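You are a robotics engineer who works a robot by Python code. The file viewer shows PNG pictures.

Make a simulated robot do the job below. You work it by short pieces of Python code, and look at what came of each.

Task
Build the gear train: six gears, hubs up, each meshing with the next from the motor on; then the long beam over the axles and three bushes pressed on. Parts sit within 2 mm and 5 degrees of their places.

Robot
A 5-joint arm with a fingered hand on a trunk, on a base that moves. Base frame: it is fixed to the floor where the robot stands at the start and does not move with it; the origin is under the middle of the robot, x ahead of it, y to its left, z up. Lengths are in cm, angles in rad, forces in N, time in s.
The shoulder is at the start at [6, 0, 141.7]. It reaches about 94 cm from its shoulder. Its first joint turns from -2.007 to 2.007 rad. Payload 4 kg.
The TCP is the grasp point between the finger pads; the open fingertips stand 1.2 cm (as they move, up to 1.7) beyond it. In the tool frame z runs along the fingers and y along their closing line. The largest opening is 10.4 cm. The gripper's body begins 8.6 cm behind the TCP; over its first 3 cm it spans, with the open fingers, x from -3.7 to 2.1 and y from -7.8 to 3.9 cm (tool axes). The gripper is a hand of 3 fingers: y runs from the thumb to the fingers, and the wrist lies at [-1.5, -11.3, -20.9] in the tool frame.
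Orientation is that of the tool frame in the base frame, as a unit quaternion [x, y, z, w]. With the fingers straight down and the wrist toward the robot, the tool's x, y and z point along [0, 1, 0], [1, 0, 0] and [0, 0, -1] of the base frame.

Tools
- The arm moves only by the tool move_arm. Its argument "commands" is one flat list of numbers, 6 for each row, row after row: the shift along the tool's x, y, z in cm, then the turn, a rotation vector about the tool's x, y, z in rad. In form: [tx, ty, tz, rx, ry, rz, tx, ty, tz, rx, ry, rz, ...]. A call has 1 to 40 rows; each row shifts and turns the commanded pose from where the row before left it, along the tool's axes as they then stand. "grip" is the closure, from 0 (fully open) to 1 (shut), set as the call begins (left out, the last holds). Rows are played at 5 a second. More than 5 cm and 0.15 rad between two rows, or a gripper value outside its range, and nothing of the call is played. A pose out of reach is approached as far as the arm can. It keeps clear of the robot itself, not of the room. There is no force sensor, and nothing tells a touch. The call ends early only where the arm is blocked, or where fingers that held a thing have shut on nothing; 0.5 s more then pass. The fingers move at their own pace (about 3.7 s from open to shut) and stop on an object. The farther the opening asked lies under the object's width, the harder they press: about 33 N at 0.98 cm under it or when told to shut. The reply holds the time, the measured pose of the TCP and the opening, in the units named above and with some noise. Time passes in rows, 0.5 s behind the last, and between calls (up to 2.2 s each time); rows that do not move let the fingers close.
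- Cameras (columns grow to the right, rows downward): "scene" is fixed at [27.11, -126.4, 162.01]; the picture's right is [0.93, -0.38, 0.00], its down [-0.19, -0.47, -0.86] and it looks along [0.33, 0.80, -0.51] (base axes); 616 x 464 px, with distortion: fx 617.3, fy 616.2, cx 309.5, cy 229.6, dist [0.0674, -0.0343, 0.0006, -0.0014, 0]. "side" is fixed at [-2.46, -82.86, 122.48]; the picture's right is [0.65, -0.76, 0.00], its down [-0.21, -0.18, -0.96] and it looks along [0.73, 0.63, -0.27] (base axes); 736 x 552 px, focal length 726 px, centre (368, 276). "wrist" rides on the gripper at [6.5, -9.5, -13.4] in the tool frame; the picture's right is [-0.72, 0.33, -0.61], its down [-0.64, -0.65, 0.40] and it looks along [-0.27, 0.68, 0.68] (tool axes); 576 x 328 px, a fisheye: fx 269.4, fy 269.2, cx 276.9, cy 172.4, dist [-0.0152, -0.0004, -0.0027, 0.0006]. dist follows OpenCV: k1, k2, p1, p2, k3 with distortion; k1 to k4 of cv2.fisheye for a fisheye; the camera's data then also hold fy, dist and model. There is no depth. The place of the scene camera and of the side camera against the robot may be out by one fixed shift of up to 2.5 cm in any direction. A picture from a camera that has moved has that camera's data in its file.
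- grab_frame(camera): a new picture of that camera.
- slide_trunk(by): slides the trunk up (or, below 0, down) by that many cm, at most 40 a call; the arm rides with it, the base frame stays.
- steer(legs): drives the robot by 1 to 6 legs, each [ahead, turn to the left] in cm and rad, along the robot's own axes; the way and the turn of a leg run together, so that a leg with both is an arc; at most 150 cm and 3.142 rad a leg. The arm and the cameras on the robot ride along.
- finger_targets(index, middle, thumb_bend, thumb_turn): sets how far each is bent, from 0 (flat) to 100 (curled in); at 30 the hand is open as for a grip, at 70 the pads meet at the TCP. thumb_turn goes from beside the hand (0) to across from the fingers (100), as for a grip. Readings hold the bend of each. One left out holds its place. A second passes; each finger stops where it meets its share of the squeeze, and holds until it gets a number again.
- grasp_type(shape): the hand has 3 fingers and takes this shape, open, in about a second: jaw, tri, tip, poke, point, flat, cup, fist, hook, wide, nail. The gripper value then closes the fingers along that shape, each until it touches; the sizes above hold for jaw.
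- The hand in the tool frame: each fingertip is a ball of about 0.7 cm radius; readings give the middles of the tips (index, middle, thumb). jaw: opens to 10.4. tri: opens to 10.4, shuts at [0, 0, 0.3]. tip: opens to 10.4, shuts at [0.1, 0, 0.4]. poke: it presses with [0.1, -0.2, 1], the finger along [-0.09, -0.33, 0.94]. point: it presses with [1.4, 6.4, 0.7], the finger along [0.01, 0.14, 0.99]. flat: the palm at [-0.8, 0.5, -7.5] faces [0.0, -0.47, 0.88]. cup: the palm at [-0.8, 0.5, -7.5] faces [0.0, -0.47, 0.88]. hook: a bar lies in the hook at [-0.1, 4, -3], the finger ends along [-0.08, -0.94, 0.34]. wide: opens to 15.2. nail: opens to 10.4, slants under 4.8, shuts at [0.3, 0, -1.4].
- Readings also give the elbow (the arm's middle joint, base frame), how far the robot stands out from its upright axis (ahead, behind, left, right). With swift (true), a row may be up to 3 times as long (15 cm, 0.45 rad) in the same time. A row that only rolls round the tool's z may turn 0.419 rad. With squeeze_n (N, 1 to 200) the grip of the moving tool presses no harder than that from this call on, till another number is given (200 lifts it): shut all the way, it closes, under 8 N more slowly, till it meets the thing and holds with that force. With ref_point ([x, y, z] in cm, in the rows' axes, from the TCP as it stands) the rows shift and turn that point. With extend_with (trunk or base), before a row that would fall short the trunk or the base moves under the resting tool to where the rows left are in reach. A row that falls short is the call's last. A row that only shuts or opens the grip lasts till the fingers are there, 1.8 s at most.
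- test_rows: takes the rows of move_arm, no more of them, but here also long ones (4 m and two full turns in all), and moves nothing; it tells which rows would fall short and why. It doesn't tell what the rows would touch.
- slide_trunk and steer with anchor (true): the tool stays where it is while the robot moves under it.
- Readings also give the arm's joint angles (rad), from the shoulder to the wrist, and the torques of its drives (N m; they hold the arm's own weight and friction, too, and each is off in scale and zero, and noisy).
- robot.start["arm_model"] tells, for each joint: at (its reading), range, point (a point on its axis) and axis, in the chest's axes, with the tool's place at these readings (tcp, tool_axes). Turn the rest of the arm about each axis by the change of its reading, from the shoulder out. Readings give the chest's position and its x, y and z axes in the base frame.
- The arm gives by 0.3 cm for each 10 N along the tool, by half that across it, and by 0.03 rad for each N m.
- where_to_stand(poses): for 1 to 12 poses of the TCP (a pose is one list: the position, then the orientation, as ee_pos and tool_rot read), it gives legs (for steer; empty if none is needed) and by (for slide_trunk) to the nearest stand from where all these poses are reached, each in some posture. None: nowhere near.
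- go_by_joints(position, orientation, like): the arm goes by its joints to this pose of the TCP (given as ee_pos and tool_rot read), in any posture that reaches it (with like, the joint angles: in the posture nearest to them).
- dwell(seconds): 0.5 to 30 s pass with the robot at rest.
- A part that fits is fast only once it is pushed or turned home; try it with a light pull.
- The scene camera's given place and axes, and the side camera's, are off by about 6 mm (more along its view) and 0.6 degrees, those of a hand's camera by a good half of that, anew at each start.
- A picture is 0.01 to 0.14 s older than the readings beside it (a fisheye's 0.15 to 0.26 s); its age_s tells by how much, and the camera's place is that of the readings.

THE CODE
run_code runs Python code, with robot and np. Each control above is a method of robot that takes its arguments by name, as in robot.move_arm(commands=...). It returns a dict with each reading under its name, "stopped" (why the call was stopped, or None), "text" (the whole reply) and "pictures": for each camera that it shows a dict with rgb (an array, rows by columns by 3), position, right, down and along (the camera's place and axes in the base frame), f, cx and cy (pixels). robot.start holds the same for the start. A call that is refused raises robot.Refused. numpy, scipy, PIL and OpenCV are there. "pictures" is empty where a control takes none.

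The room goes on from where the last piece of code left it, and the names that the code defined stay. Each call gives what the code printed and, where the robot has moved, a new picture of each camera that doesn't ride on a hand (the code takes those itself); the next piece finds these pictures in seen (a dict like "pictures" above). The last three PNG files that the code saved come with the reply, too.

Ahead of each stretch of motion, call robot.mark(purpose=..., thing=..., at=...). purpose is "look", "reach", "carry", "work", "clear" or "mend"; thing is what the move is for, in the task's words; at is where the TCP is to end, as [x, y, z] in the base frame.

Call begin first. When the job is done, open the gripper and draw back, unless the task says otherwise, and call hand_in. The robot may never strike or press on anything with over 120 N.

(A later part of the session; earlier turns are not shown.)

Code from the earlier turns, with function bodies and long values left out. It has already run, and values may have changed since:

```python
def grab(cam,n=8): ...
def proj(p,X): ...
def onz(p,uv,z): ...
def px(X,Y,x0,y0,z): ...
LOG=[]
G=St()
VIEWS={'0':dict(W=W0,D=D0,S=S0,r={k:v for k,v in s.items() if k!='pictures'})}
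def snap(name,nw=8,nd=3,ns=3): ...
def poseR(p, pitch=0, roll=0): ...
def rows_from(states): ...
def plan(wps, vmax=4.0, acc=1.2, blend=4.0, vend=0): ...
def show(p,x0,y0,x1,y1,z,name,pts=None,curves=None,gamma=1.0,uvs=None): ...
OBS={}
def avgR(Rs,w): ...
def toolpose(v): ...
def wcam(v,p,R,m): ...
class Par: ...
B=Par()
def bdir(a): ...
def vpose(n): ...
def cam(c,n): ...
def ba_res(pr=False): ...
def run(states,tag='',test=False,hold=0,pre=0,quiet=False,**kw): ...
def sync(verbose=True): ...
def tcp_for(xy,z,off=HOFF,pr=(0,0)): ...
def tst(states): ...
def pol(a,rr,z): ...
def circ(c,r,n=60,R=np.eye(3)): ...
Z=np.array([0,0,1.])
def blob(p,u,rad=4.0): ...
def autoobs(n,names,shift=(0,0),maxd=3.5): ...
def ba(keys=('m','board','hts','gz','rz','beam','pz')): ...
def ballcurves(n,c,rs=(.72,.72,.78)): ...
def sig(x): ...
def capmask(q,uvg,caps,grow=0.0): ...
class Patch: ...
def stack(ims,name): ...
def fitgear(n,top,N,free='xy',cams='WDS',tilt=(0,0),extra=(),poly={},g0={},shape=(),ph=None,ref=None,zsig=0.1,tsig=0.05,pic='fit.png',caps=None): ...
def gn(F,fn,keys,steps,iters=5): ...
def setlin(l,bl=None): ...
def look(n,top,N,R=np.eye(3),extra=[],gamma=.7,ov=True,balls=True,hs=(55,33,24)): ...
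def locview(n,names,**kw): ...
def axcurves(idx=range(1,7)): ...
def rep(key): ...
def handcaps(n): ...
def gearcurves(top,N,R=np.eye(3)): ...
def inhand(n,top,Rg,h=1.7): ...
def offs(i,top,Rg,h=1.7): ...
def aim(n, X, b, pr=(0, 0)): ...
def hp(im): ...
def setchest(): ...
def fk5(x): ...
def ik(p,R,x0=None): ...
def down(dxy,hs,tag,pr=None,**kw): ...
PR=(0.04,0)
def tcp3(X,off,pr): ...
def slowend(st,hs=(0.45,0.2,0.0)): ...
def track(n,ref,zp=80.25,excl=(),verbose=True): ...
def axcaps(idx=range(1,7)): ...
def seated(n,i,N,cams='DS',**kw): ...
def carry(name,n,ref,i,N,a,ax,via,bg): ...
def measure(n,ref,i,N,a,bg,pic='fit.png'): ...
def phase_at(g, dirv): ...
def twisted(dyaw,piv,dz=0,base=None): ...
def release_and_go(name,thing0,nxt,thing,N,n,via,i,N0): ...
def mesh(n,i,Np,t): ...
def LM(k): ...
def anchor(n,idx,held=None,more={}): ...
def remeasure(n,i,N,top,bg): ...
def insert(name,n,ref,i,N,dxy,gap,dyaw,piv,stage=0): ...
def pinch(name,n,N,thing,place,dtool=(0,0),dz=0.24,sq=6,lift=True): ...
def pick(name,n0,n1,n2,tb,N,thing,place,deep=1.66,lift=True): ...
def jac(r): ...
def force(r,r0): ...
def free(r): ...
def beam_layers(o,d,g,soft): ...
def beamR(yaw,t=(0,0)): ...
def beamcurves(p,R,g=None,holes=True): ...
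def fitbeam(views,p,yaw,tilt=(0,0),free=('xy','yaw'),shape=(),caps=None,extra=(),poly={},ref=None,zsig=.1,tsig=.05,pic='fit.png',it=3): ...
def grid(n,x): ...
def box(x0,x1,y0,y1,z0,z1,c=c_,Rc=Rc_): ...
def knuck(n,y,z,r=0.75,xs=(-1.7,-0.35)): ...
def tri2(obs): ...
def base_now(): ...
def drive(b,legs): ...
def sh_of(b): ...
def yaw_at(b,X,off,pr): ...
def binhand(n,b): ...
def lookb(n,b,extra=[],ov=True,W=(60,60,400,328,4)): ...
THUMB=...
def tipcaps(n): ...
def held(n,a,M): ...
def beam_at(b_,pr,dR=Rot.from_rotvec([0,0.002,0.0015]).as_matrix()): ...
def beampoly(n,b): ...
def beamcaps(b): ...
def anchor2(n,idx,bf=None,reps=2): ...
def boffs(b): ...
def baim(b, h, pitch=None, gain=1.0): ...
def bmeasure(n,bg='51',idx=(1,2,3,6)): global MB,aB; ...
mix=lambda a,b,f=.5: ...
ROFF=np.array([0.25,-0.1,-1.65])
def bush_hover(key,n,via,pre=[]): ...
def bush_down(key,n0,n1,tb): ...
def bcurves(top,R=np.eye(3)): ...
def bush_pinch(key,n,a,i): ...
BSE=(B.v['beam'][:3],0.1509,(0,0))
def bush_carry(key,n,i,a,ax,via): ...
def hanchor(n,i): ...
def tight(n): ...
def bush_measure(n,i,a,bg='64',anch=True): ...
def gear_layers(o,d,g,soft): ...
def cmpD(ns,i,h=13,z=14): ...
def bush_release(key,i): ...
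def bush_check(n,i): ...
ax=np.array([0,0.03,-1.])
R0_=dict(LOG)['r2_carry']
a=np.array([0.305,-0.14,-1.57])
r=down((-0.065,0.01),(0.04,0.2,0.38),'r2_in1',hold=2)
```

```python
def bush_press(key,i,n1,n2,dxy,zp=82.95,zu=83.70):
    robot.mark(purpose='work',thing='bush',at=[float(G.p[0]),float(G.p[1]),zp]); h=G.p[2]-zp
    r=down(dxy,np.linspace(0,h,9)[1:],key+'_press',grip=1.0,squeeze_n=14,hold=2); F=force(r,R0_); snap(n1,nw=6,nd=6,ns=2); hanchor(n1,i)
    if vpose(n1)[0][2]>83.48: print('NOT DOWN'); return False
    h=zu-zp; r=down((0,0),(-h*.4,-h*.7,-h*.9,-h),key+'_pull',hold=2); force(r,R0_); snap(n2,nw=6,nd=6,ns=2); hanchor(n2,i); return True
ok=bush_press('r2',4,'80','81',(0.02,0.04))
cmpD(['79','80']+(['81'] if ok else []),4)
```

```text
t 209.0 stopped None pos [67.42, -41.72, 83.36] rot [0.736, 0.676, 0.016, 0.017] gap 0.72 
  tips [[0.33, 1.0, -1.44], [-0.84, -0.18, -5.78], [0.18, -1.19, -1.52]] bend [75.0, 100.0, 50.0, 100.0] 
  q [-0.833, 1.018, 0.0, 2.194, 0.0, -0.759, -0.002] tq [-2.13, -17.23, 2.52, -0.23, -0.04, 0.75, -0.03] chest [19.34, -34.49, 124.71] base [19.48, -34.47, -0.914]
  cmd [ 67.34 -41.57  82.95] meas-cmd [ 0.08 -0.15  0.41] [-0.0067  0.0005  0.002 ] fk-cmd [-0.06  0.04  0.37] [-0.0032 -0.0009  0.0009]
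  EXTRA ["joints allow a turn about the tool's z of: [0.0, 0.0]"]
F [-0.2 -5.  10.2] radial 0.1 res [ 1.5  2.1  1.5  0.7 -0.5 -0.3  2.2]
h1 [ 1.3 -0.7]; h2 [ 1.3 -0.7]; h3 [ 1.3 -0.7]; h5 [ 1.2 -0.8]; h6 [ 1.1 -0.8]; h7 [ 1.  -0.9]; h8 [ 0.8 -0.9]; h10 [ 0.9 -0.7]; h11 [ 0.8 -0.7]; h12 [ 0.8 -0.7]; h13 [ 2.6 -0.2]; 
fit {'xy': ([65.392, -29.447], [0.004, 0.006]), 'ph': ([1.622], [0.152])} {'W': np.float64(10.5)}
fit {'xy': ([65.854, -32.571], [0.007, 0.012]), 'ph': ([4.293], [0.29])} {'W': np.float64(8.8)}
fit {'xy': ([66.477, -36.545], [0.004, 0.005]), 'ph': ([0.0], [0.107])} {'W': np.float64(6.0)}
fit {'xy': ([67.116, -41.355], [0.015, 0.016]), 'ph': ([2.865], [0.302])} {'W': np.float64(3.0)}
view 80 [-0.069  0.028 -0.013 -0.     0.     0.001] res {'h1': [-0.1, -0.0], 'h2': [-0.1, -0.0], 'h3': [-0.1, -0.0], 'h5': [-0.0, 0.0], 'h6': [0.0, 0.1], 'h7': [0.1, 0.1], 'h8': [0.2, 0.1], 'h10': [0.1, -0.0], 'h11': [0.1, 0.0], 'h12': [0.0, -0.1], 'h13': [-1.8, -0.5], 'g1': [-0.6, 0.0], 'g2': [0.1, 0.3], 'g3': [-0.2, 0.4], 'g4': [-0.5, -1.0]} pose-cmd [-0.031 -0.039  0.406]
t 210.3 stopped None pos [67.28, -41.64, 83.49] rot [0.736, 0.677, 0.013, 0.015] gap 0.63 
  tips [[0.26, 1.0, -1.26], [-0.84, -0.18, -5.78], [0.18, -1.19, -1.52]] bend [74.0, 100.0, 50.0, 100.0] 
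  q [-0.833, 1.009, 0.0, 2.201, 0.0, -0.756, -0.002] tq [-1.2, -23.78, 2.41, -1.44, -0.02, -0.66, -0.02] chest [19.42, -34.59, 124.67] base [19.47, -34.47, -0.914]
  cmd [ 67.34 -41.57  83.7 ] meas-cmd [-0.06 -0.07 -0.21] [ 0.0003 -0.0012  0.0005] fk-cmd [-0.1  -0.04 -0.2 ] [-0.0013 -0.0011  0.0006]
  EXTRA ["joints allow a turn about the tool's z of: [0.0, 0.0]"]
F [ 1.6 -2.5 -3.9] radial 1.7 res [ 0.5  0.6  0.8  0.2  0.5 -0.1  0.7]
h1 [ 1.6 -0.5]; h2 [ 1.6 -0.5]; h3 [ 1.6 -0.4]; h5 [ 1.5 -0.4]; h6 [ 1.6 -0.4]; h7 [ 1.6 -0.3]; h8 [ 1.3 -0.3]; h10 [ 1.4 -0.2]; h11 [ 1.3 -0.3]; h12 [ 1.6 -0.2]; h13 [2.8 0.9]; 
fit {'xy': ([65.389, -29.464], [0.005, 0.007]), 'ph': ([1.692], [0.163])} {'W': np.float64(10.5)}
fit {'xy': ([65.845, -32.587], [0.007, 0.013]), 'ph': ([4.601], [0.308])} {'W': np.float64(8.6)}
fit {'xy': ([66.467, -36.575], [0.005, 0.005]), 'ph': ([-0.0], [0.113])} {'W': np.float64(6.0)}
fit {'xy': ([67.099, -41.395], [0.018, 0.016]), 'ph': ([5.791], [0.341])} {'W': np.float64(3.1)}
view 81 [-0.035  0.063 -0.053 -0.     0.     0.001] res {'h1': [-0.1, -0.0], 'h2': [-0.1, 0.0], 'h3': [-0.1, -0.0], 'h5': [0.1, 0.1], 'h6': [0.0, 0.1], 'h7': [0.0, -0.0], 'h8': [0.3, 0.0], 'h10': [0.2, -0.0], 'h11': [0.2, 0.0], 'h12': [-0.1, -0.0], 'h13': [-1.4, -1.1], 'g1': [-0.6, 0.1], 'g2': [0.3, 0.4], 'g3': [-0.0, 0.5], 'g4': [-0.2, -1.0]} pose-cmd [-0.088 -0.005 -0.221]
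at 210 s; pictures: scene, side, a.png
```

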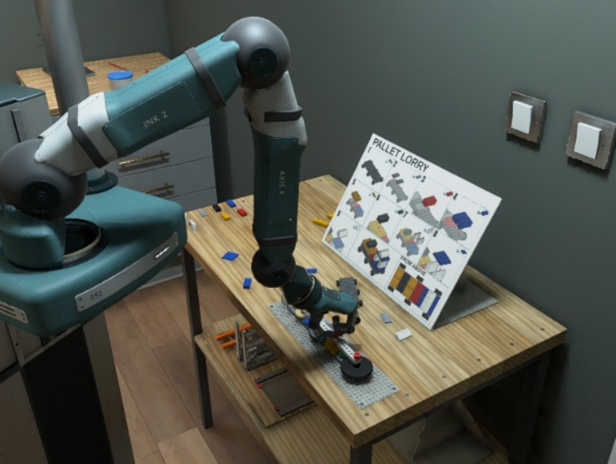

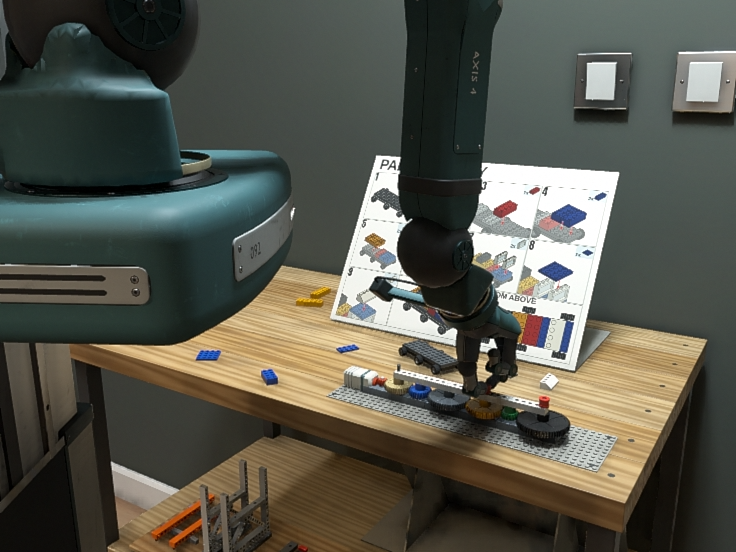

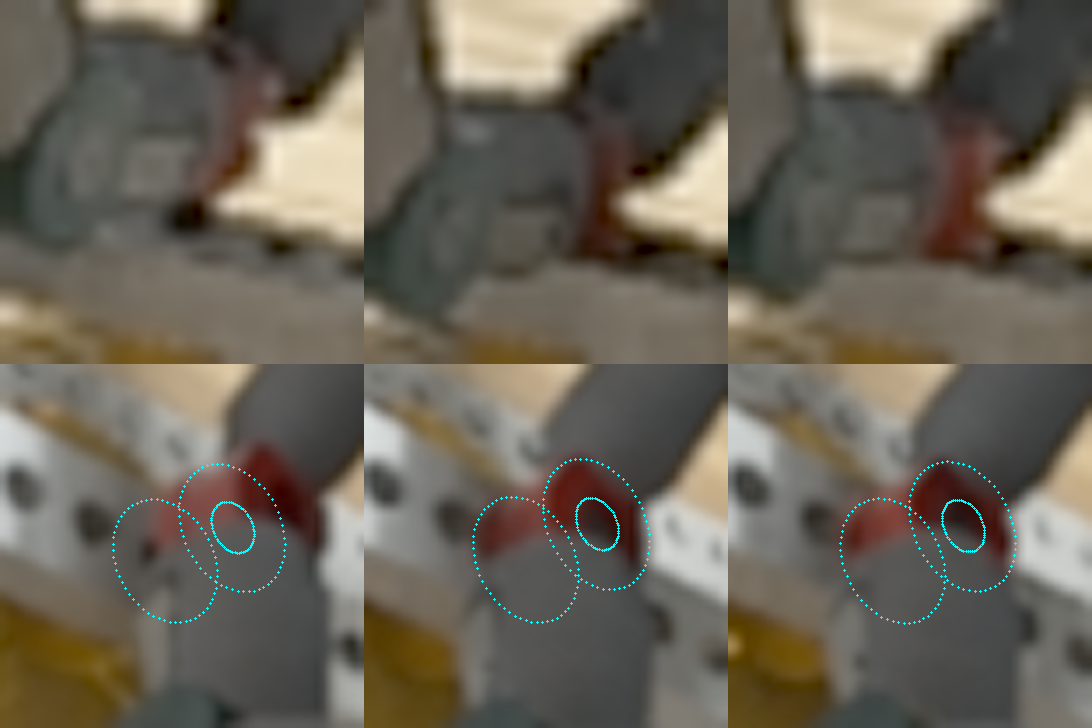

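```python
cr=onz(cam('W','52'),np.array([px(x,y,0,0,3) for x,y in[(233,68),(258,48),(302,85),(277,105)]]),81.0)
g=tcp3(LM('r3'),ROFF,PR); print(((cr-g[:3])@poseR(g[:3],*PR)).round(1))
bush_release('r2',4)
tb=bush_hover('r3','82',[[*G.p[:2],86.8],[68.2,-22,87]])
VIEWS['82']['D']=grab('side',6); VIEWS['82']['S']=grab('scene',6); bush_check('82',6); bush_check('82',4); show(cam('D','82'),335,350,585,450,6,'a.png')
```

```text
[[ 6.6  2.8 -1.4]
 [ 6.   4.5 -1.3]
 [ 3.5  2.5 -1.4]
 [ 4.2  1.  -1.5]]
  cmd [ 67.34 -41.57  83.7 ] meas-cmd [-0.07 -0.04 -0.13] [ 0.0003 -0.0011 -0.0023] fk-cmd [-0.11  0.02 -0.05] [-0.0016 -0.0013 -0.0003]
  EXTRA ["joints allow a turn about the tool's z of: [0.0, 0.0]"]
t 216.5 stopped None pos [69.76, 15.75, 81.25] rot [0.355, 0.935, 0.019, 0.007] gap 2.95 
  tips [[0.28, 2.22, -1.36], [-0.91, -0.42, -4.66], [0.15, -2.28, -1.51]] bend [70.0, 93.0, 50.0, 100.0] 
  q [-1.766, 1.414, 0.0, 1.023, 0.0, 0.017, 0.002] tq [-0.23, -32.86, 2.54, -7.08, -0.04, -0.54, -0.1] chest [19.39, -34.54, 124.67] base [19.48, -34.47, -0.914]
  cmd [69.6  15.73 81.33] meas-cmd [ 0.16  0.02 -0.08] [-0.0005  0.0002  0.004 ] fk-cmd [ 0.02  0.04 -0.09] [-0.0015  0.0012  0.0029]
  EXTRA ["joints allow a turn about the tool's z of: [0.0, 0.0]"]
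fit {'xy': ([69.348, 15.834], [0.005, 0.005])} {'W': np.float64(2.5)}
in hand: top [ 0.35  -0.212  0.122] axis [ 0.001  0.041 -0.999] bottom [ 0.349 -0.253  1.121]
[0.04855758 0.06477159 0.        ]
fit {'xy': ([68.227, -48.345], [0.033, 0.021]), 'z': ([84.941], [0.02]), 't': ([0.01, -0.03], [0.016, 0.019])} {'D': np.float64(10.5), 'S': np.float64(6.1)}
bush 6 [ 0.061  0.037 -0.049] [-0.03 -0.01  1.  ]
fit {'xy': ([67.064, -41.266], [0.039, 0.029]), 'z': ([85.018], [0.025]), 't': ([0.007, -0.034], [0.019, 0.021])} {'D': np.float64(11.9), 'S': np.float64(7.1)}
bush 4 [-0.019 -0.002  0.028] [-0.034 -0.007  0.999]
at 217 s; pictures: scene, side, fit.png, w.png, a.png
```

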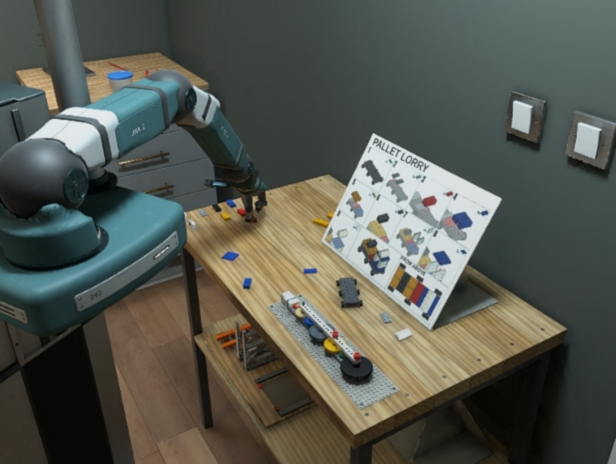

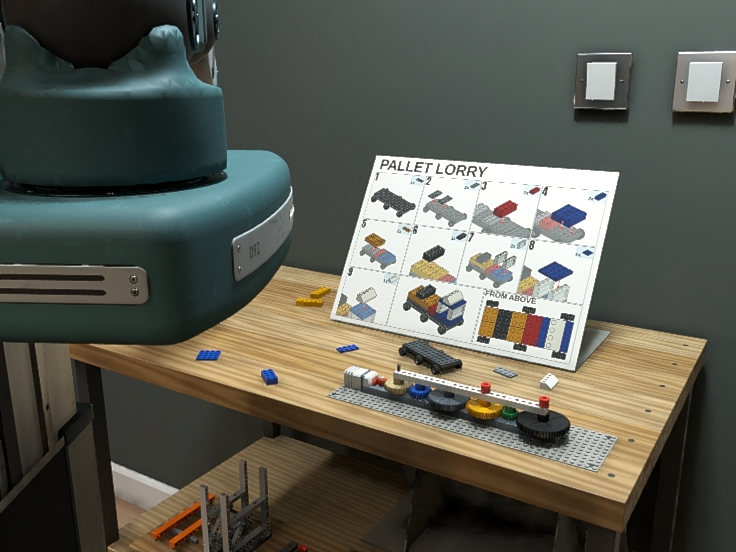

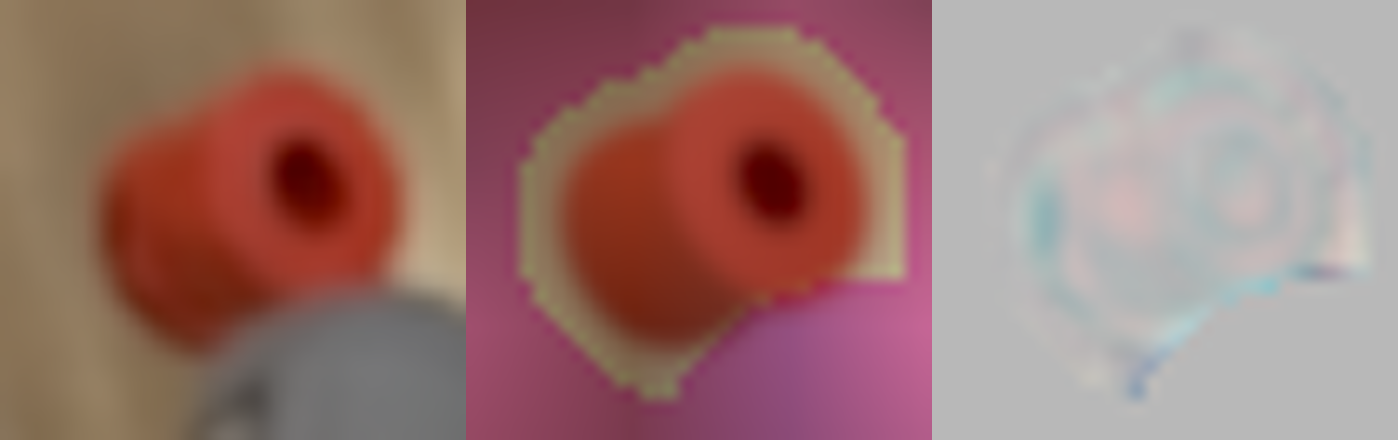

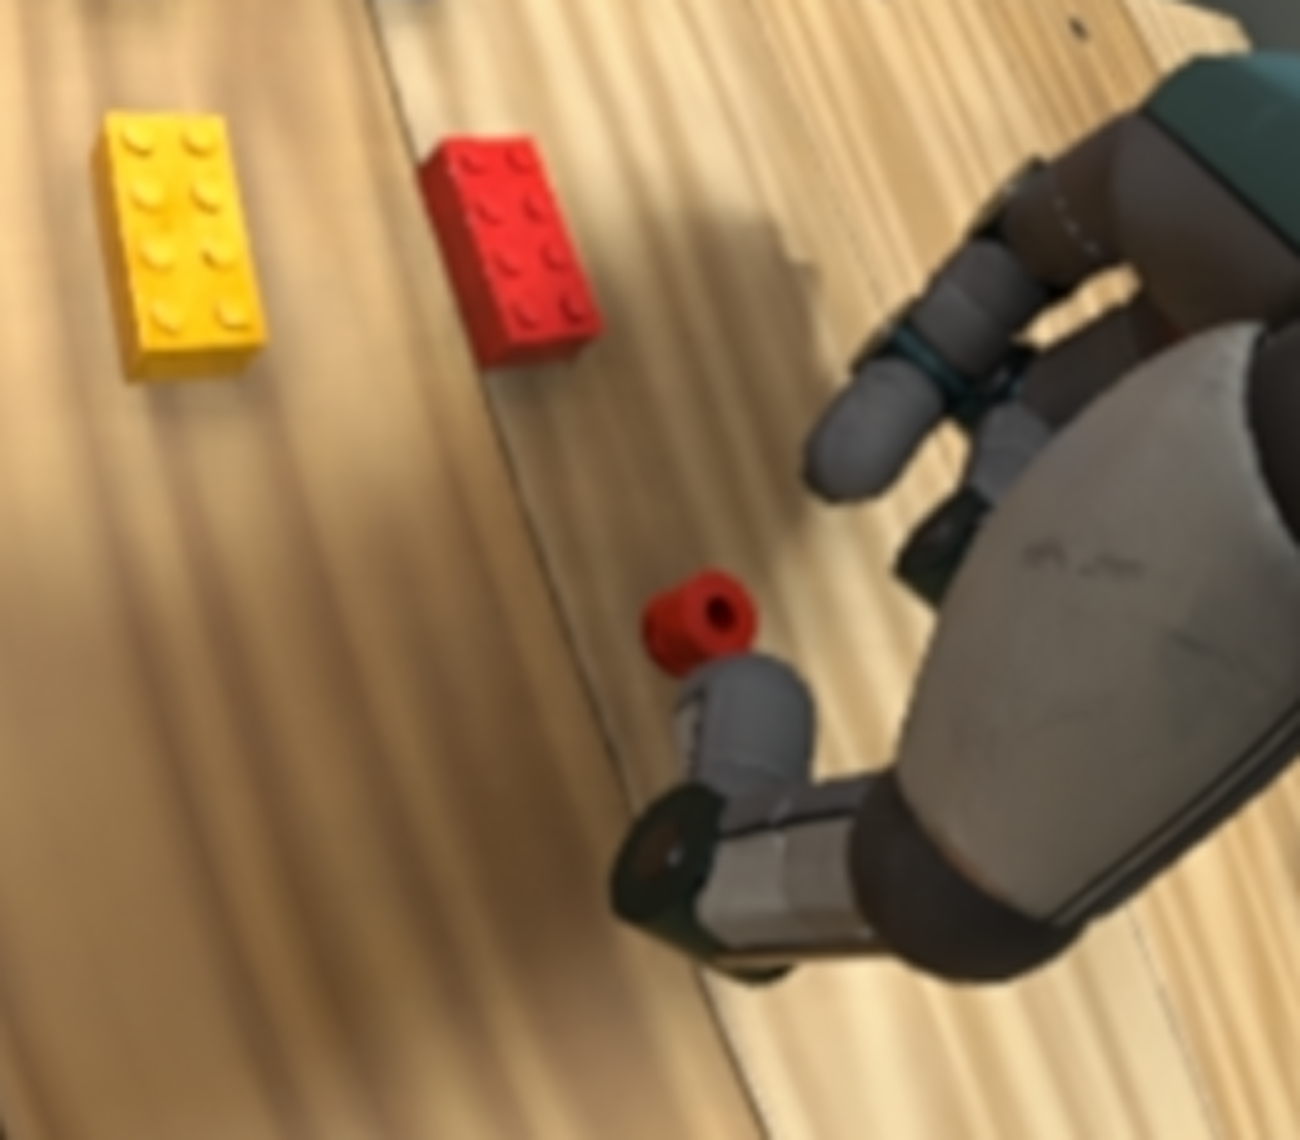

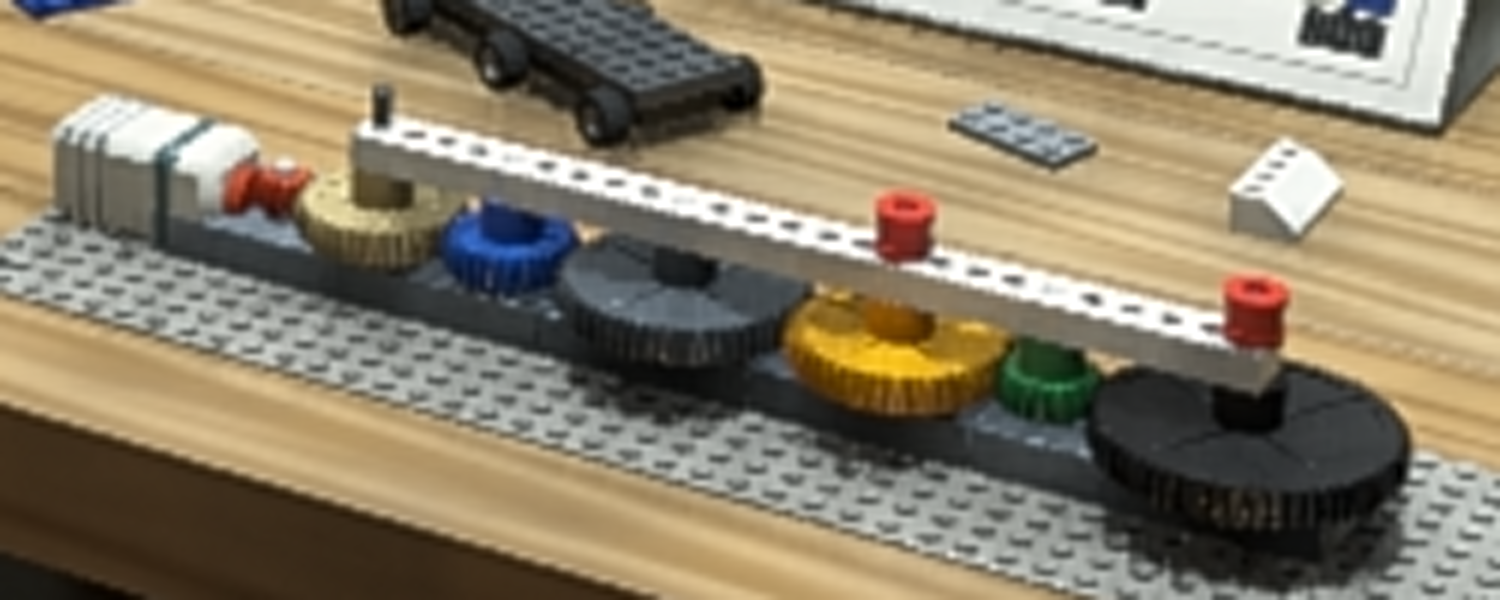

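```python
a=bush_down('r3','82','83',tb)
a,ax=bush_pinch('r3','84',a,1)
```

```text
t 218.0 stopped None pos [69.54, 15.83, 79.84] rot [0.354, 0.935, 0.019, 0.006] gap 2.02 
  tips [[0.34, 1.7, -1.34], [-0.91, -0.42, -4.66], [0.26, -1.69, -1.41]] bend [72.0, 93.0, 50.0, 100.0] 
  q [-1.768, 1.456, 0.0, 0.983, 0.0, 0.016, 0.003] tq [-0.38, -32.65, 2.44, -6.84, -0.07, -0.55, -0.13] chest [19.38, -34.54, 124.67] base [19.48, -34.47, -0.914]
  cmd [69.54 15.77 79.83] meas-cmd [0.   0.06 0.01] [0.0002 0.0021 0.0031] fk-cmd [-0.07  0.08 -0.08] [-0.0005  0.0019  0.0026]
  EXTRA ["joints allow a turn about the tool's z of: [0.0, 0.0]"]
fit {'xy': ([69.287, 15.915], [0.006, 0.006])} {'W': np.float64(2.6)}
in hand: top [ 0.245 -0.106 -1.317] axis [ 0.002  0.041 -0.999] bottom [ 0.243 -0.147 -0.318]
t 219.9 stopped None pos [69.59, 15.84, 79.61] rot [0.354, 0.935, 0.019, 0.006] gap 0.7 
  tips [[0.33, 1.07, -1.38], [-0.94, -0.43, -5.64], [0.3, -1.32, -1.55]] bend [75.0, 99.0, 50.0, 100.0] 
  q [-1.768, 1.464, 0.0, 0.972, 0.0, 0.017, 0.003] tq [-0.43, -31.54, 2.41, -6.73, -0.01, -0.42, -0.12] chest [19.38, -34.55, 124.67] base [19.48, -34.47, -0.914]
  cmd [69.55 15.76 79.56] meas-cmd [0.04 0.08 0.05] [0.0002 0.0021 0.0029] fk-cmd [-0.    0.16  0.01] [-0.0025  0.0019  0.0025]
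  EXTRA ["joints allow a turn about the tool's z of: [0.0, 0.0]"]
t 221.0 stopped None pos [69.48, 15.69, 80.97] rot [0.354, 0.935, 0.019, 0.005] gap 0.69 
  tips [[0.38, 1.03, -1.3], [-0.91, -0.28, -5.81], [0.29, -1.36, -1.42]] bend [75.0, 100.0, 50.0, 100.0] 
  q [-1.768, 1.417, 0.0, 1.025, 0.0, 0.014, 0.003] tq [-0.15, -32.41, 2.49, -7.44, -0.03, -0.46, -0.11] chest [19.39, -34.54, 124.67] base [19.48, -34.47, -0.914]
  cmd [69.55 15.76 81.06] meas-cmd [-0.07 -0.07 -0.09] [0.0009 0.004  0.003 ] fk-cmd [-0.16 -0.02 -0.08] [0.0006 0.0019 0.0025]
  EXTRA ["joints allow a turn about the tool's z of: [0.0, 0.0]"]
fit {'xy': ([69.093, 15.74], [0.027, 0.028]), 't': ([0.011, 0.007], [0.048, 0.049])} {'W': np.float64(6.4)}
in hand: top [ 0.295 -0.178 -1.553] axis [-0.01   0.037 -0.999] bottom [ 0.305 -0.215 -0.553]
W crop 236 177 11; D crop 185 284 15; S crop 237 199 15;
at 221 s; pictures: scene, side, fit.png, look.png
```

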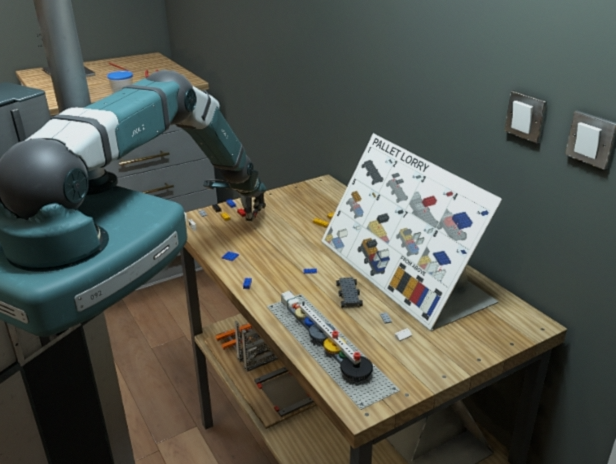

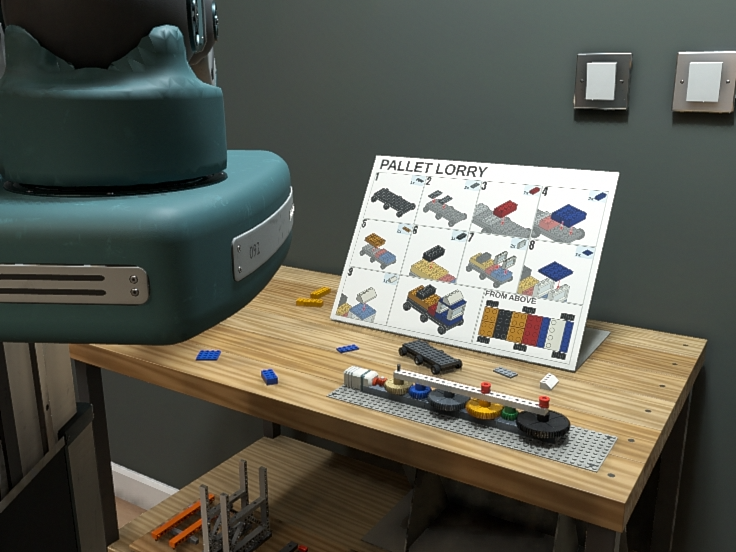

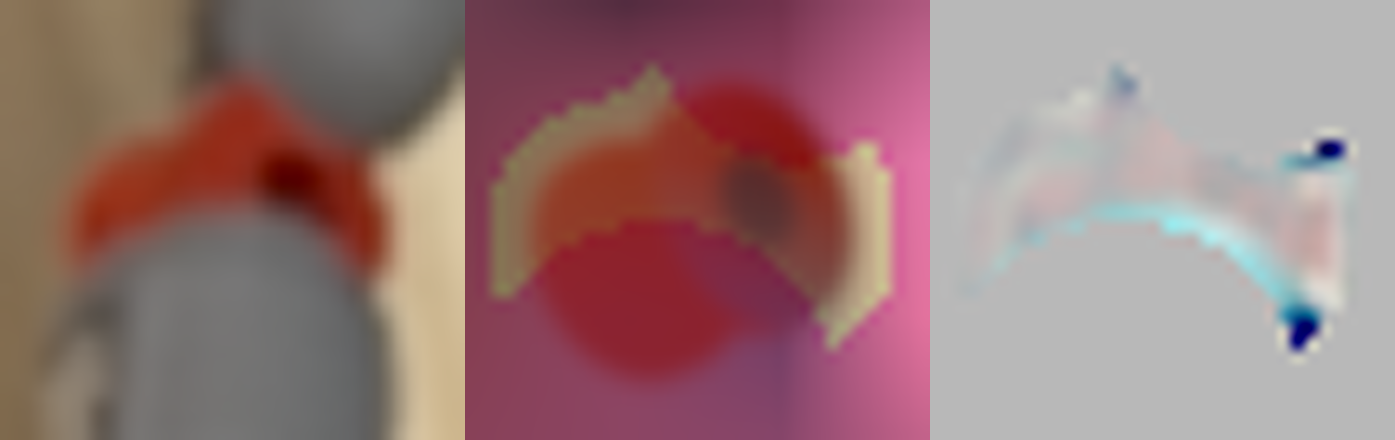

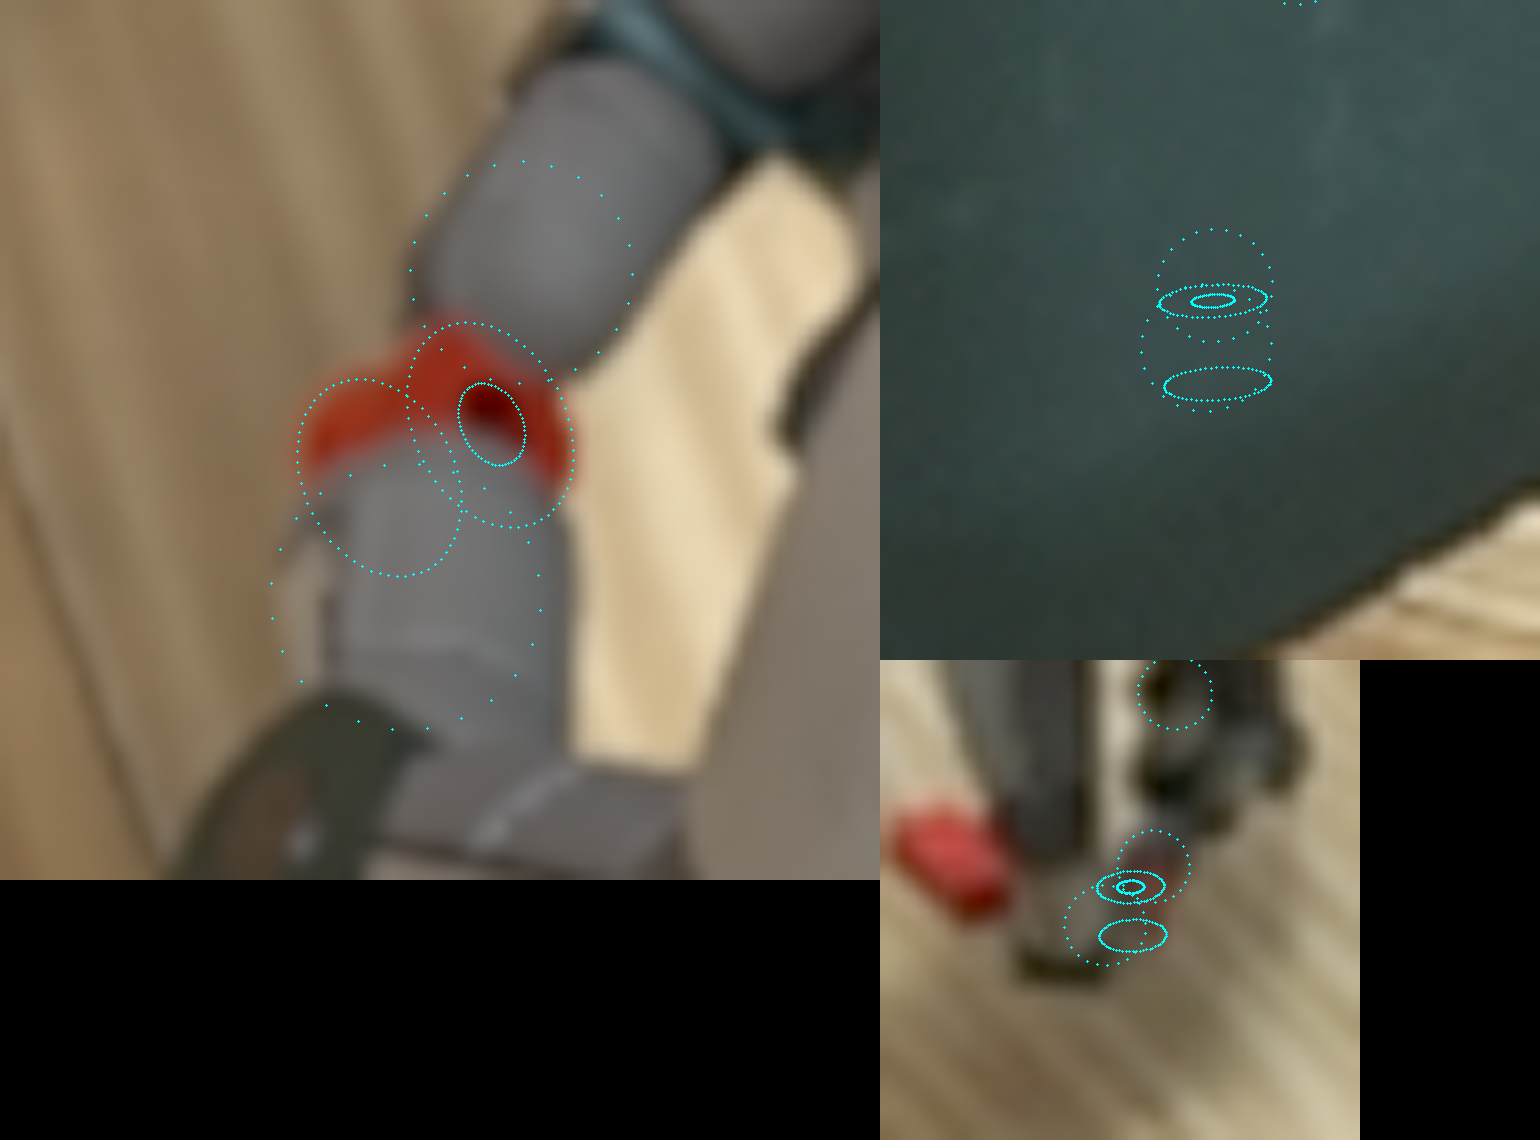

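```python
a=np.array([0.295,-0.16,-1.55]); ax=np.array([0,0.04,-1.])
bush_carry('r3','85',1,a,ax,[[66.5,-18,86.6]])
print({k:list(v) for k,v in OBS.items() if k[1] in('14','15','16','17','18','19','3')})
pts={k:LM(k) for k in ['pin','t1']+['h%d'%j for j in (1,2,3,5,10,11,12,13,14,16,17,18,20)]+['c1','c2','c3','c4']}
show(cam('W','85'),100,70,420,328,5,'w.png',pts=pts,gamma=.8)
```

```text
t 225.9 stopped None pos [65.61, -29.48, 84.67] rot [0.635, 0.772, 0.014, 0.013] gap 0.69 
  tips [[0.38, 1.03, -1.3], [-1.0, -0.19, -5.88], [0.37, -1.21, -1.5]] bend [75.0, 100.0, 50.0, 100.0] 
  q [-1.108, 0.97, 0.0, 2.238, 0.0, -0.749, -0.005] tq [-0.37, -23.04, 2.28, -1.72, -0.02, -0.53, -0.09] chest [19.38, -34.55, 124.67] base [19.48, -34.47, -0.914]
  cmd [ 65.55 -29.65  84.74] meas-cmd [ 0.06  0.17 -0.07] [ 0.0018 -0.0022 -0.003 ] fk-cmd [-0.01  0.01 -0.1 ] [ 0.0034 -0.0031 -0.0026]
  EXTRA ["joints allow a turn about the tool's z of: [0.0, 0.0]"]
{('W', '3'): ['b1', 'b2', 'b6', 't1', 'pin', 'c1', 'c2', 'c3', 'yel', 'tan', 'h24', 'h13'], ('W', '14'): ['pin', 'b1', 't2', 'b5', 't5', 'b6', 't6', 't4', 'yel', 'h24', 'h23']}
at 226 s; pictures: scene, side, w.png
```

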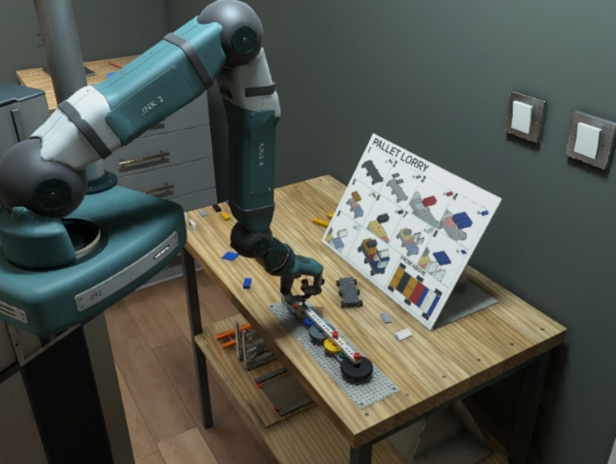

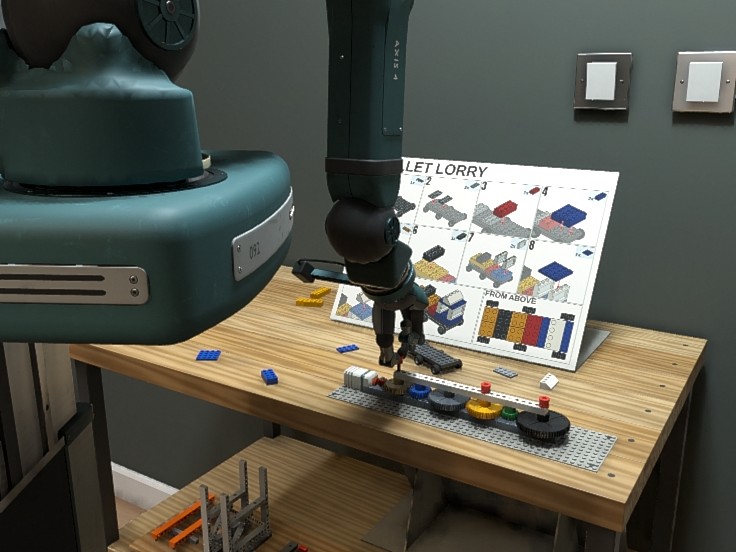

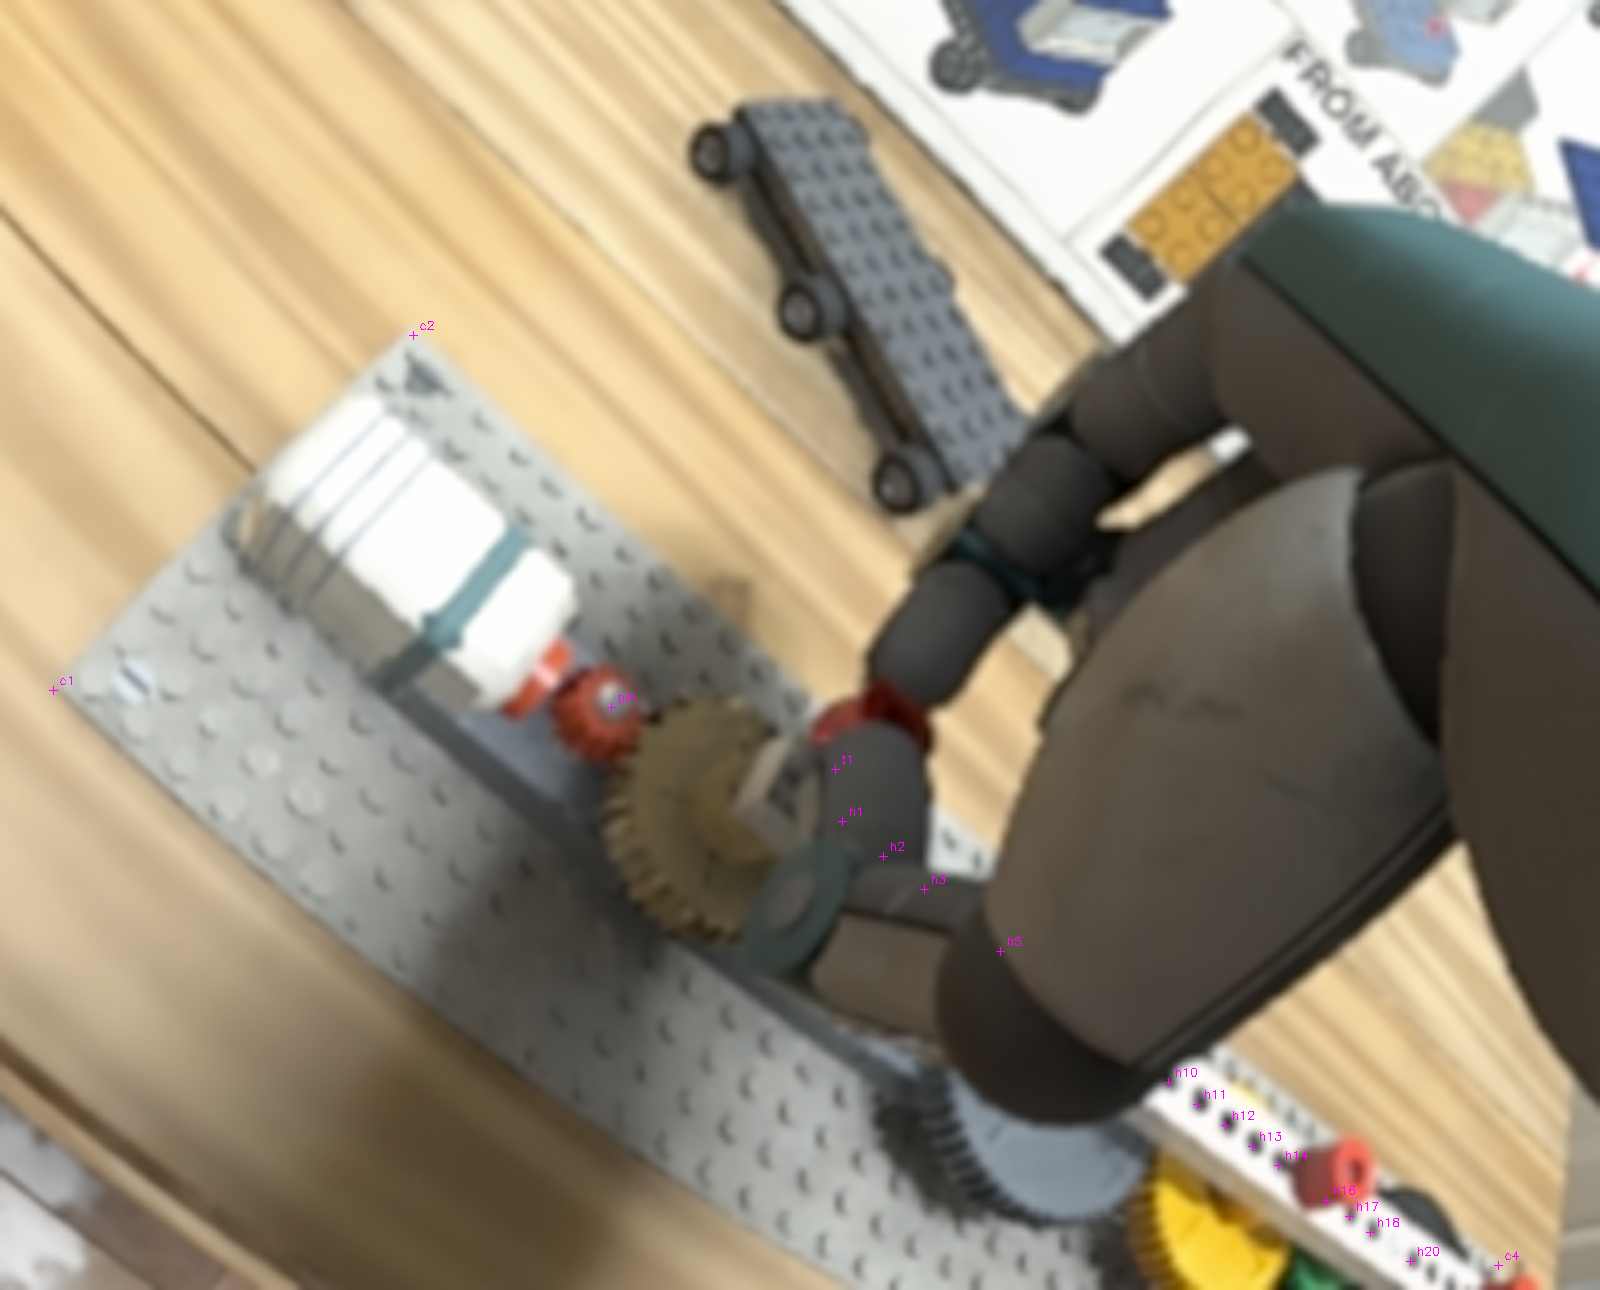

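```python
def pinblob(n):
    w=cam('W',n); u=proj(w,LM('pin'))[0]; rad=0.42*269/np.linalg.norm(LM('pin')-w['position']); f=w['f32']; g=f[...,1]/(f[...,0]+1)
    return blob(dict(f32=(255*(1.2-g))[...,None]),u,rad)
ns_=['59','60','61','62','63','77','78','80','81']
Xs=np.array([onz(cam('W',n),pinblob(n)[None],LM('pin')[2])[0] for n in ns_]); print((Xs-LM('pin')).round(3)); B.v['pin2']=Xs.mean(0)
def hanchor1(n):
    B.add('v'+n,np.zeros(6),[.1]*3+[.001]*3)
    for it in range(2):
        w=cam('W',n); OBS[('W',n)]={}; autoobs(n,['h11','h12','h13','h17','h18','h20','h21']); o=OBS[('W',n)]; o['pin2']=pinblob(n); p,R=vpose(n)
        t_=fitgear(n,LM('b1')+Z*1.7,36,cams='W',free='xy',extra=beamcaps(BSE)+[(p+R@[.27,-.13,-1.4],p+R@[.27,-.13,-.7],0.7),(LM('pin')-Z*.3,LM('pin')-Z*.7,0.7)],poly=dict(W=[THUMB]),pic=None); o['g1']=proj(w,t_[0]-Z*0.7)[0]
        sg=np.array([.3 if k[0] in'hp' else .4 for k in o])[:,None]
        fn=lambda:((proj(cam('W',n),np.array([LM(k) for k in o]))-np.array(list(o.values())))/sg).ravel()
        B.solve(fn,['v'+n],loss='soft_l1')
    print('view',n,B.v['v'+n].round(3),B.sd['v'+n].round(3),'res',dict(zip(o,(fn().reshape(-1,2)*sg).round(1).tolist())),'pose-cmd',(vpose(n)[0]-VIEWS[n]['cmd'][0]).round(3))
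if '_ha' not in globals(): _ha=hanchor
def hanchor(n,i): return hanchor1(n) if i==1 else _ha(n,i)
t=bush_measure('85',1,a,bg='82')
```

```text
[[0.424 0.339 0.   ]
 [0.343 0.249 0.   ]
 [0.468 0.355 0.   ]
 [0.518 0.4   0.   ]
 [0.498 0.391 0.   ]
 [0.196 0.124 0.   ]
 [0.221 0.128 0.   ]
 [0.25  0.186 0.   ]
 [0.231 0.173 0.   ]]
h11 [ 0.6 -0.7]; h12 [ 0.6 -0.6]; h13 [ 0.5 -0.5]; h17 [-1.3 -2.1]; h18 [ 0.5 -0.5]; h20 [1.3 0.2]; 
fit {'xy': ([65.37, -29.389], [0.015, 0.014]), 'ph': ([1.542], [0.337])} {'W': np.float64(2.5)}
h11 [-0.1 -0.2]; h12 [-0. -0.]; h13 [-0.1  0. ]; h17 [-1.7 -1.5]; h18 [0.2 0.1]; h20 [1.1 0.8]; 
fit {'xy': ([65.303, -29.364], [0.013, 0.01]), 'ph': ([3.712], [0.17])} {'W': np.float64(2.4)}
view 85 [-0.164  0.128  0.08   0.     0.     0.   ] [0.054 0.06  0.062 0.001 0.001 0.001] res {'h11': [0.1, 0.2], 'h12': [0.1, 0.1], 'h13': [0.1, -0.0], 'h17': [1.7, 1.5], 'h18': [-0.2, -0.2], 'h20': [-1.1, -0.9], 'pin2': [-1.0, -2.9], 'g1': [0.4, 0.7]} pose-cmd [-0.11   0.218  0.021]
fit {'xy': ([65.126, -29.091], [0.022, 0.011])} {'W': np.float64(11.0)}
in hand: top [ 0.39  -0.189 -1.551] axis [-0.003  0.037 -0.999] bottom [ 0.393 -0.226 -0.552]
bottom-axle tip [-0.154  0.309  0.522] top-axle [-0.154  0.309  1.522] axis [0. 0. 1.]
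fit {'xy': ([65.192, -29.114], [0.039, 0.016]), 'z': ([86.235], [0.026]), 't': ([-0.003, -0.014], [0.019, 0.033])} {'W': np.float64(10.3), 'D': np.float64(26.7), 'S': np.float64(20.0)}
in hand: top [ 0.355 -0.131 -1.48 ] axis [ 0.003  0.023 -1.   ] bottom [ 0.351 -0.155 -0.48 ]
bottom-axle tip [-0.073  0.283  0.453] top-axle [-0.087  0.286  1.453] axis [-0.014  0.003  1.   ]
W crop 215 164 8; D crop 374 338 15; S crop 286 283 15;
at 226 s; pictures: fit.png, look.png
```

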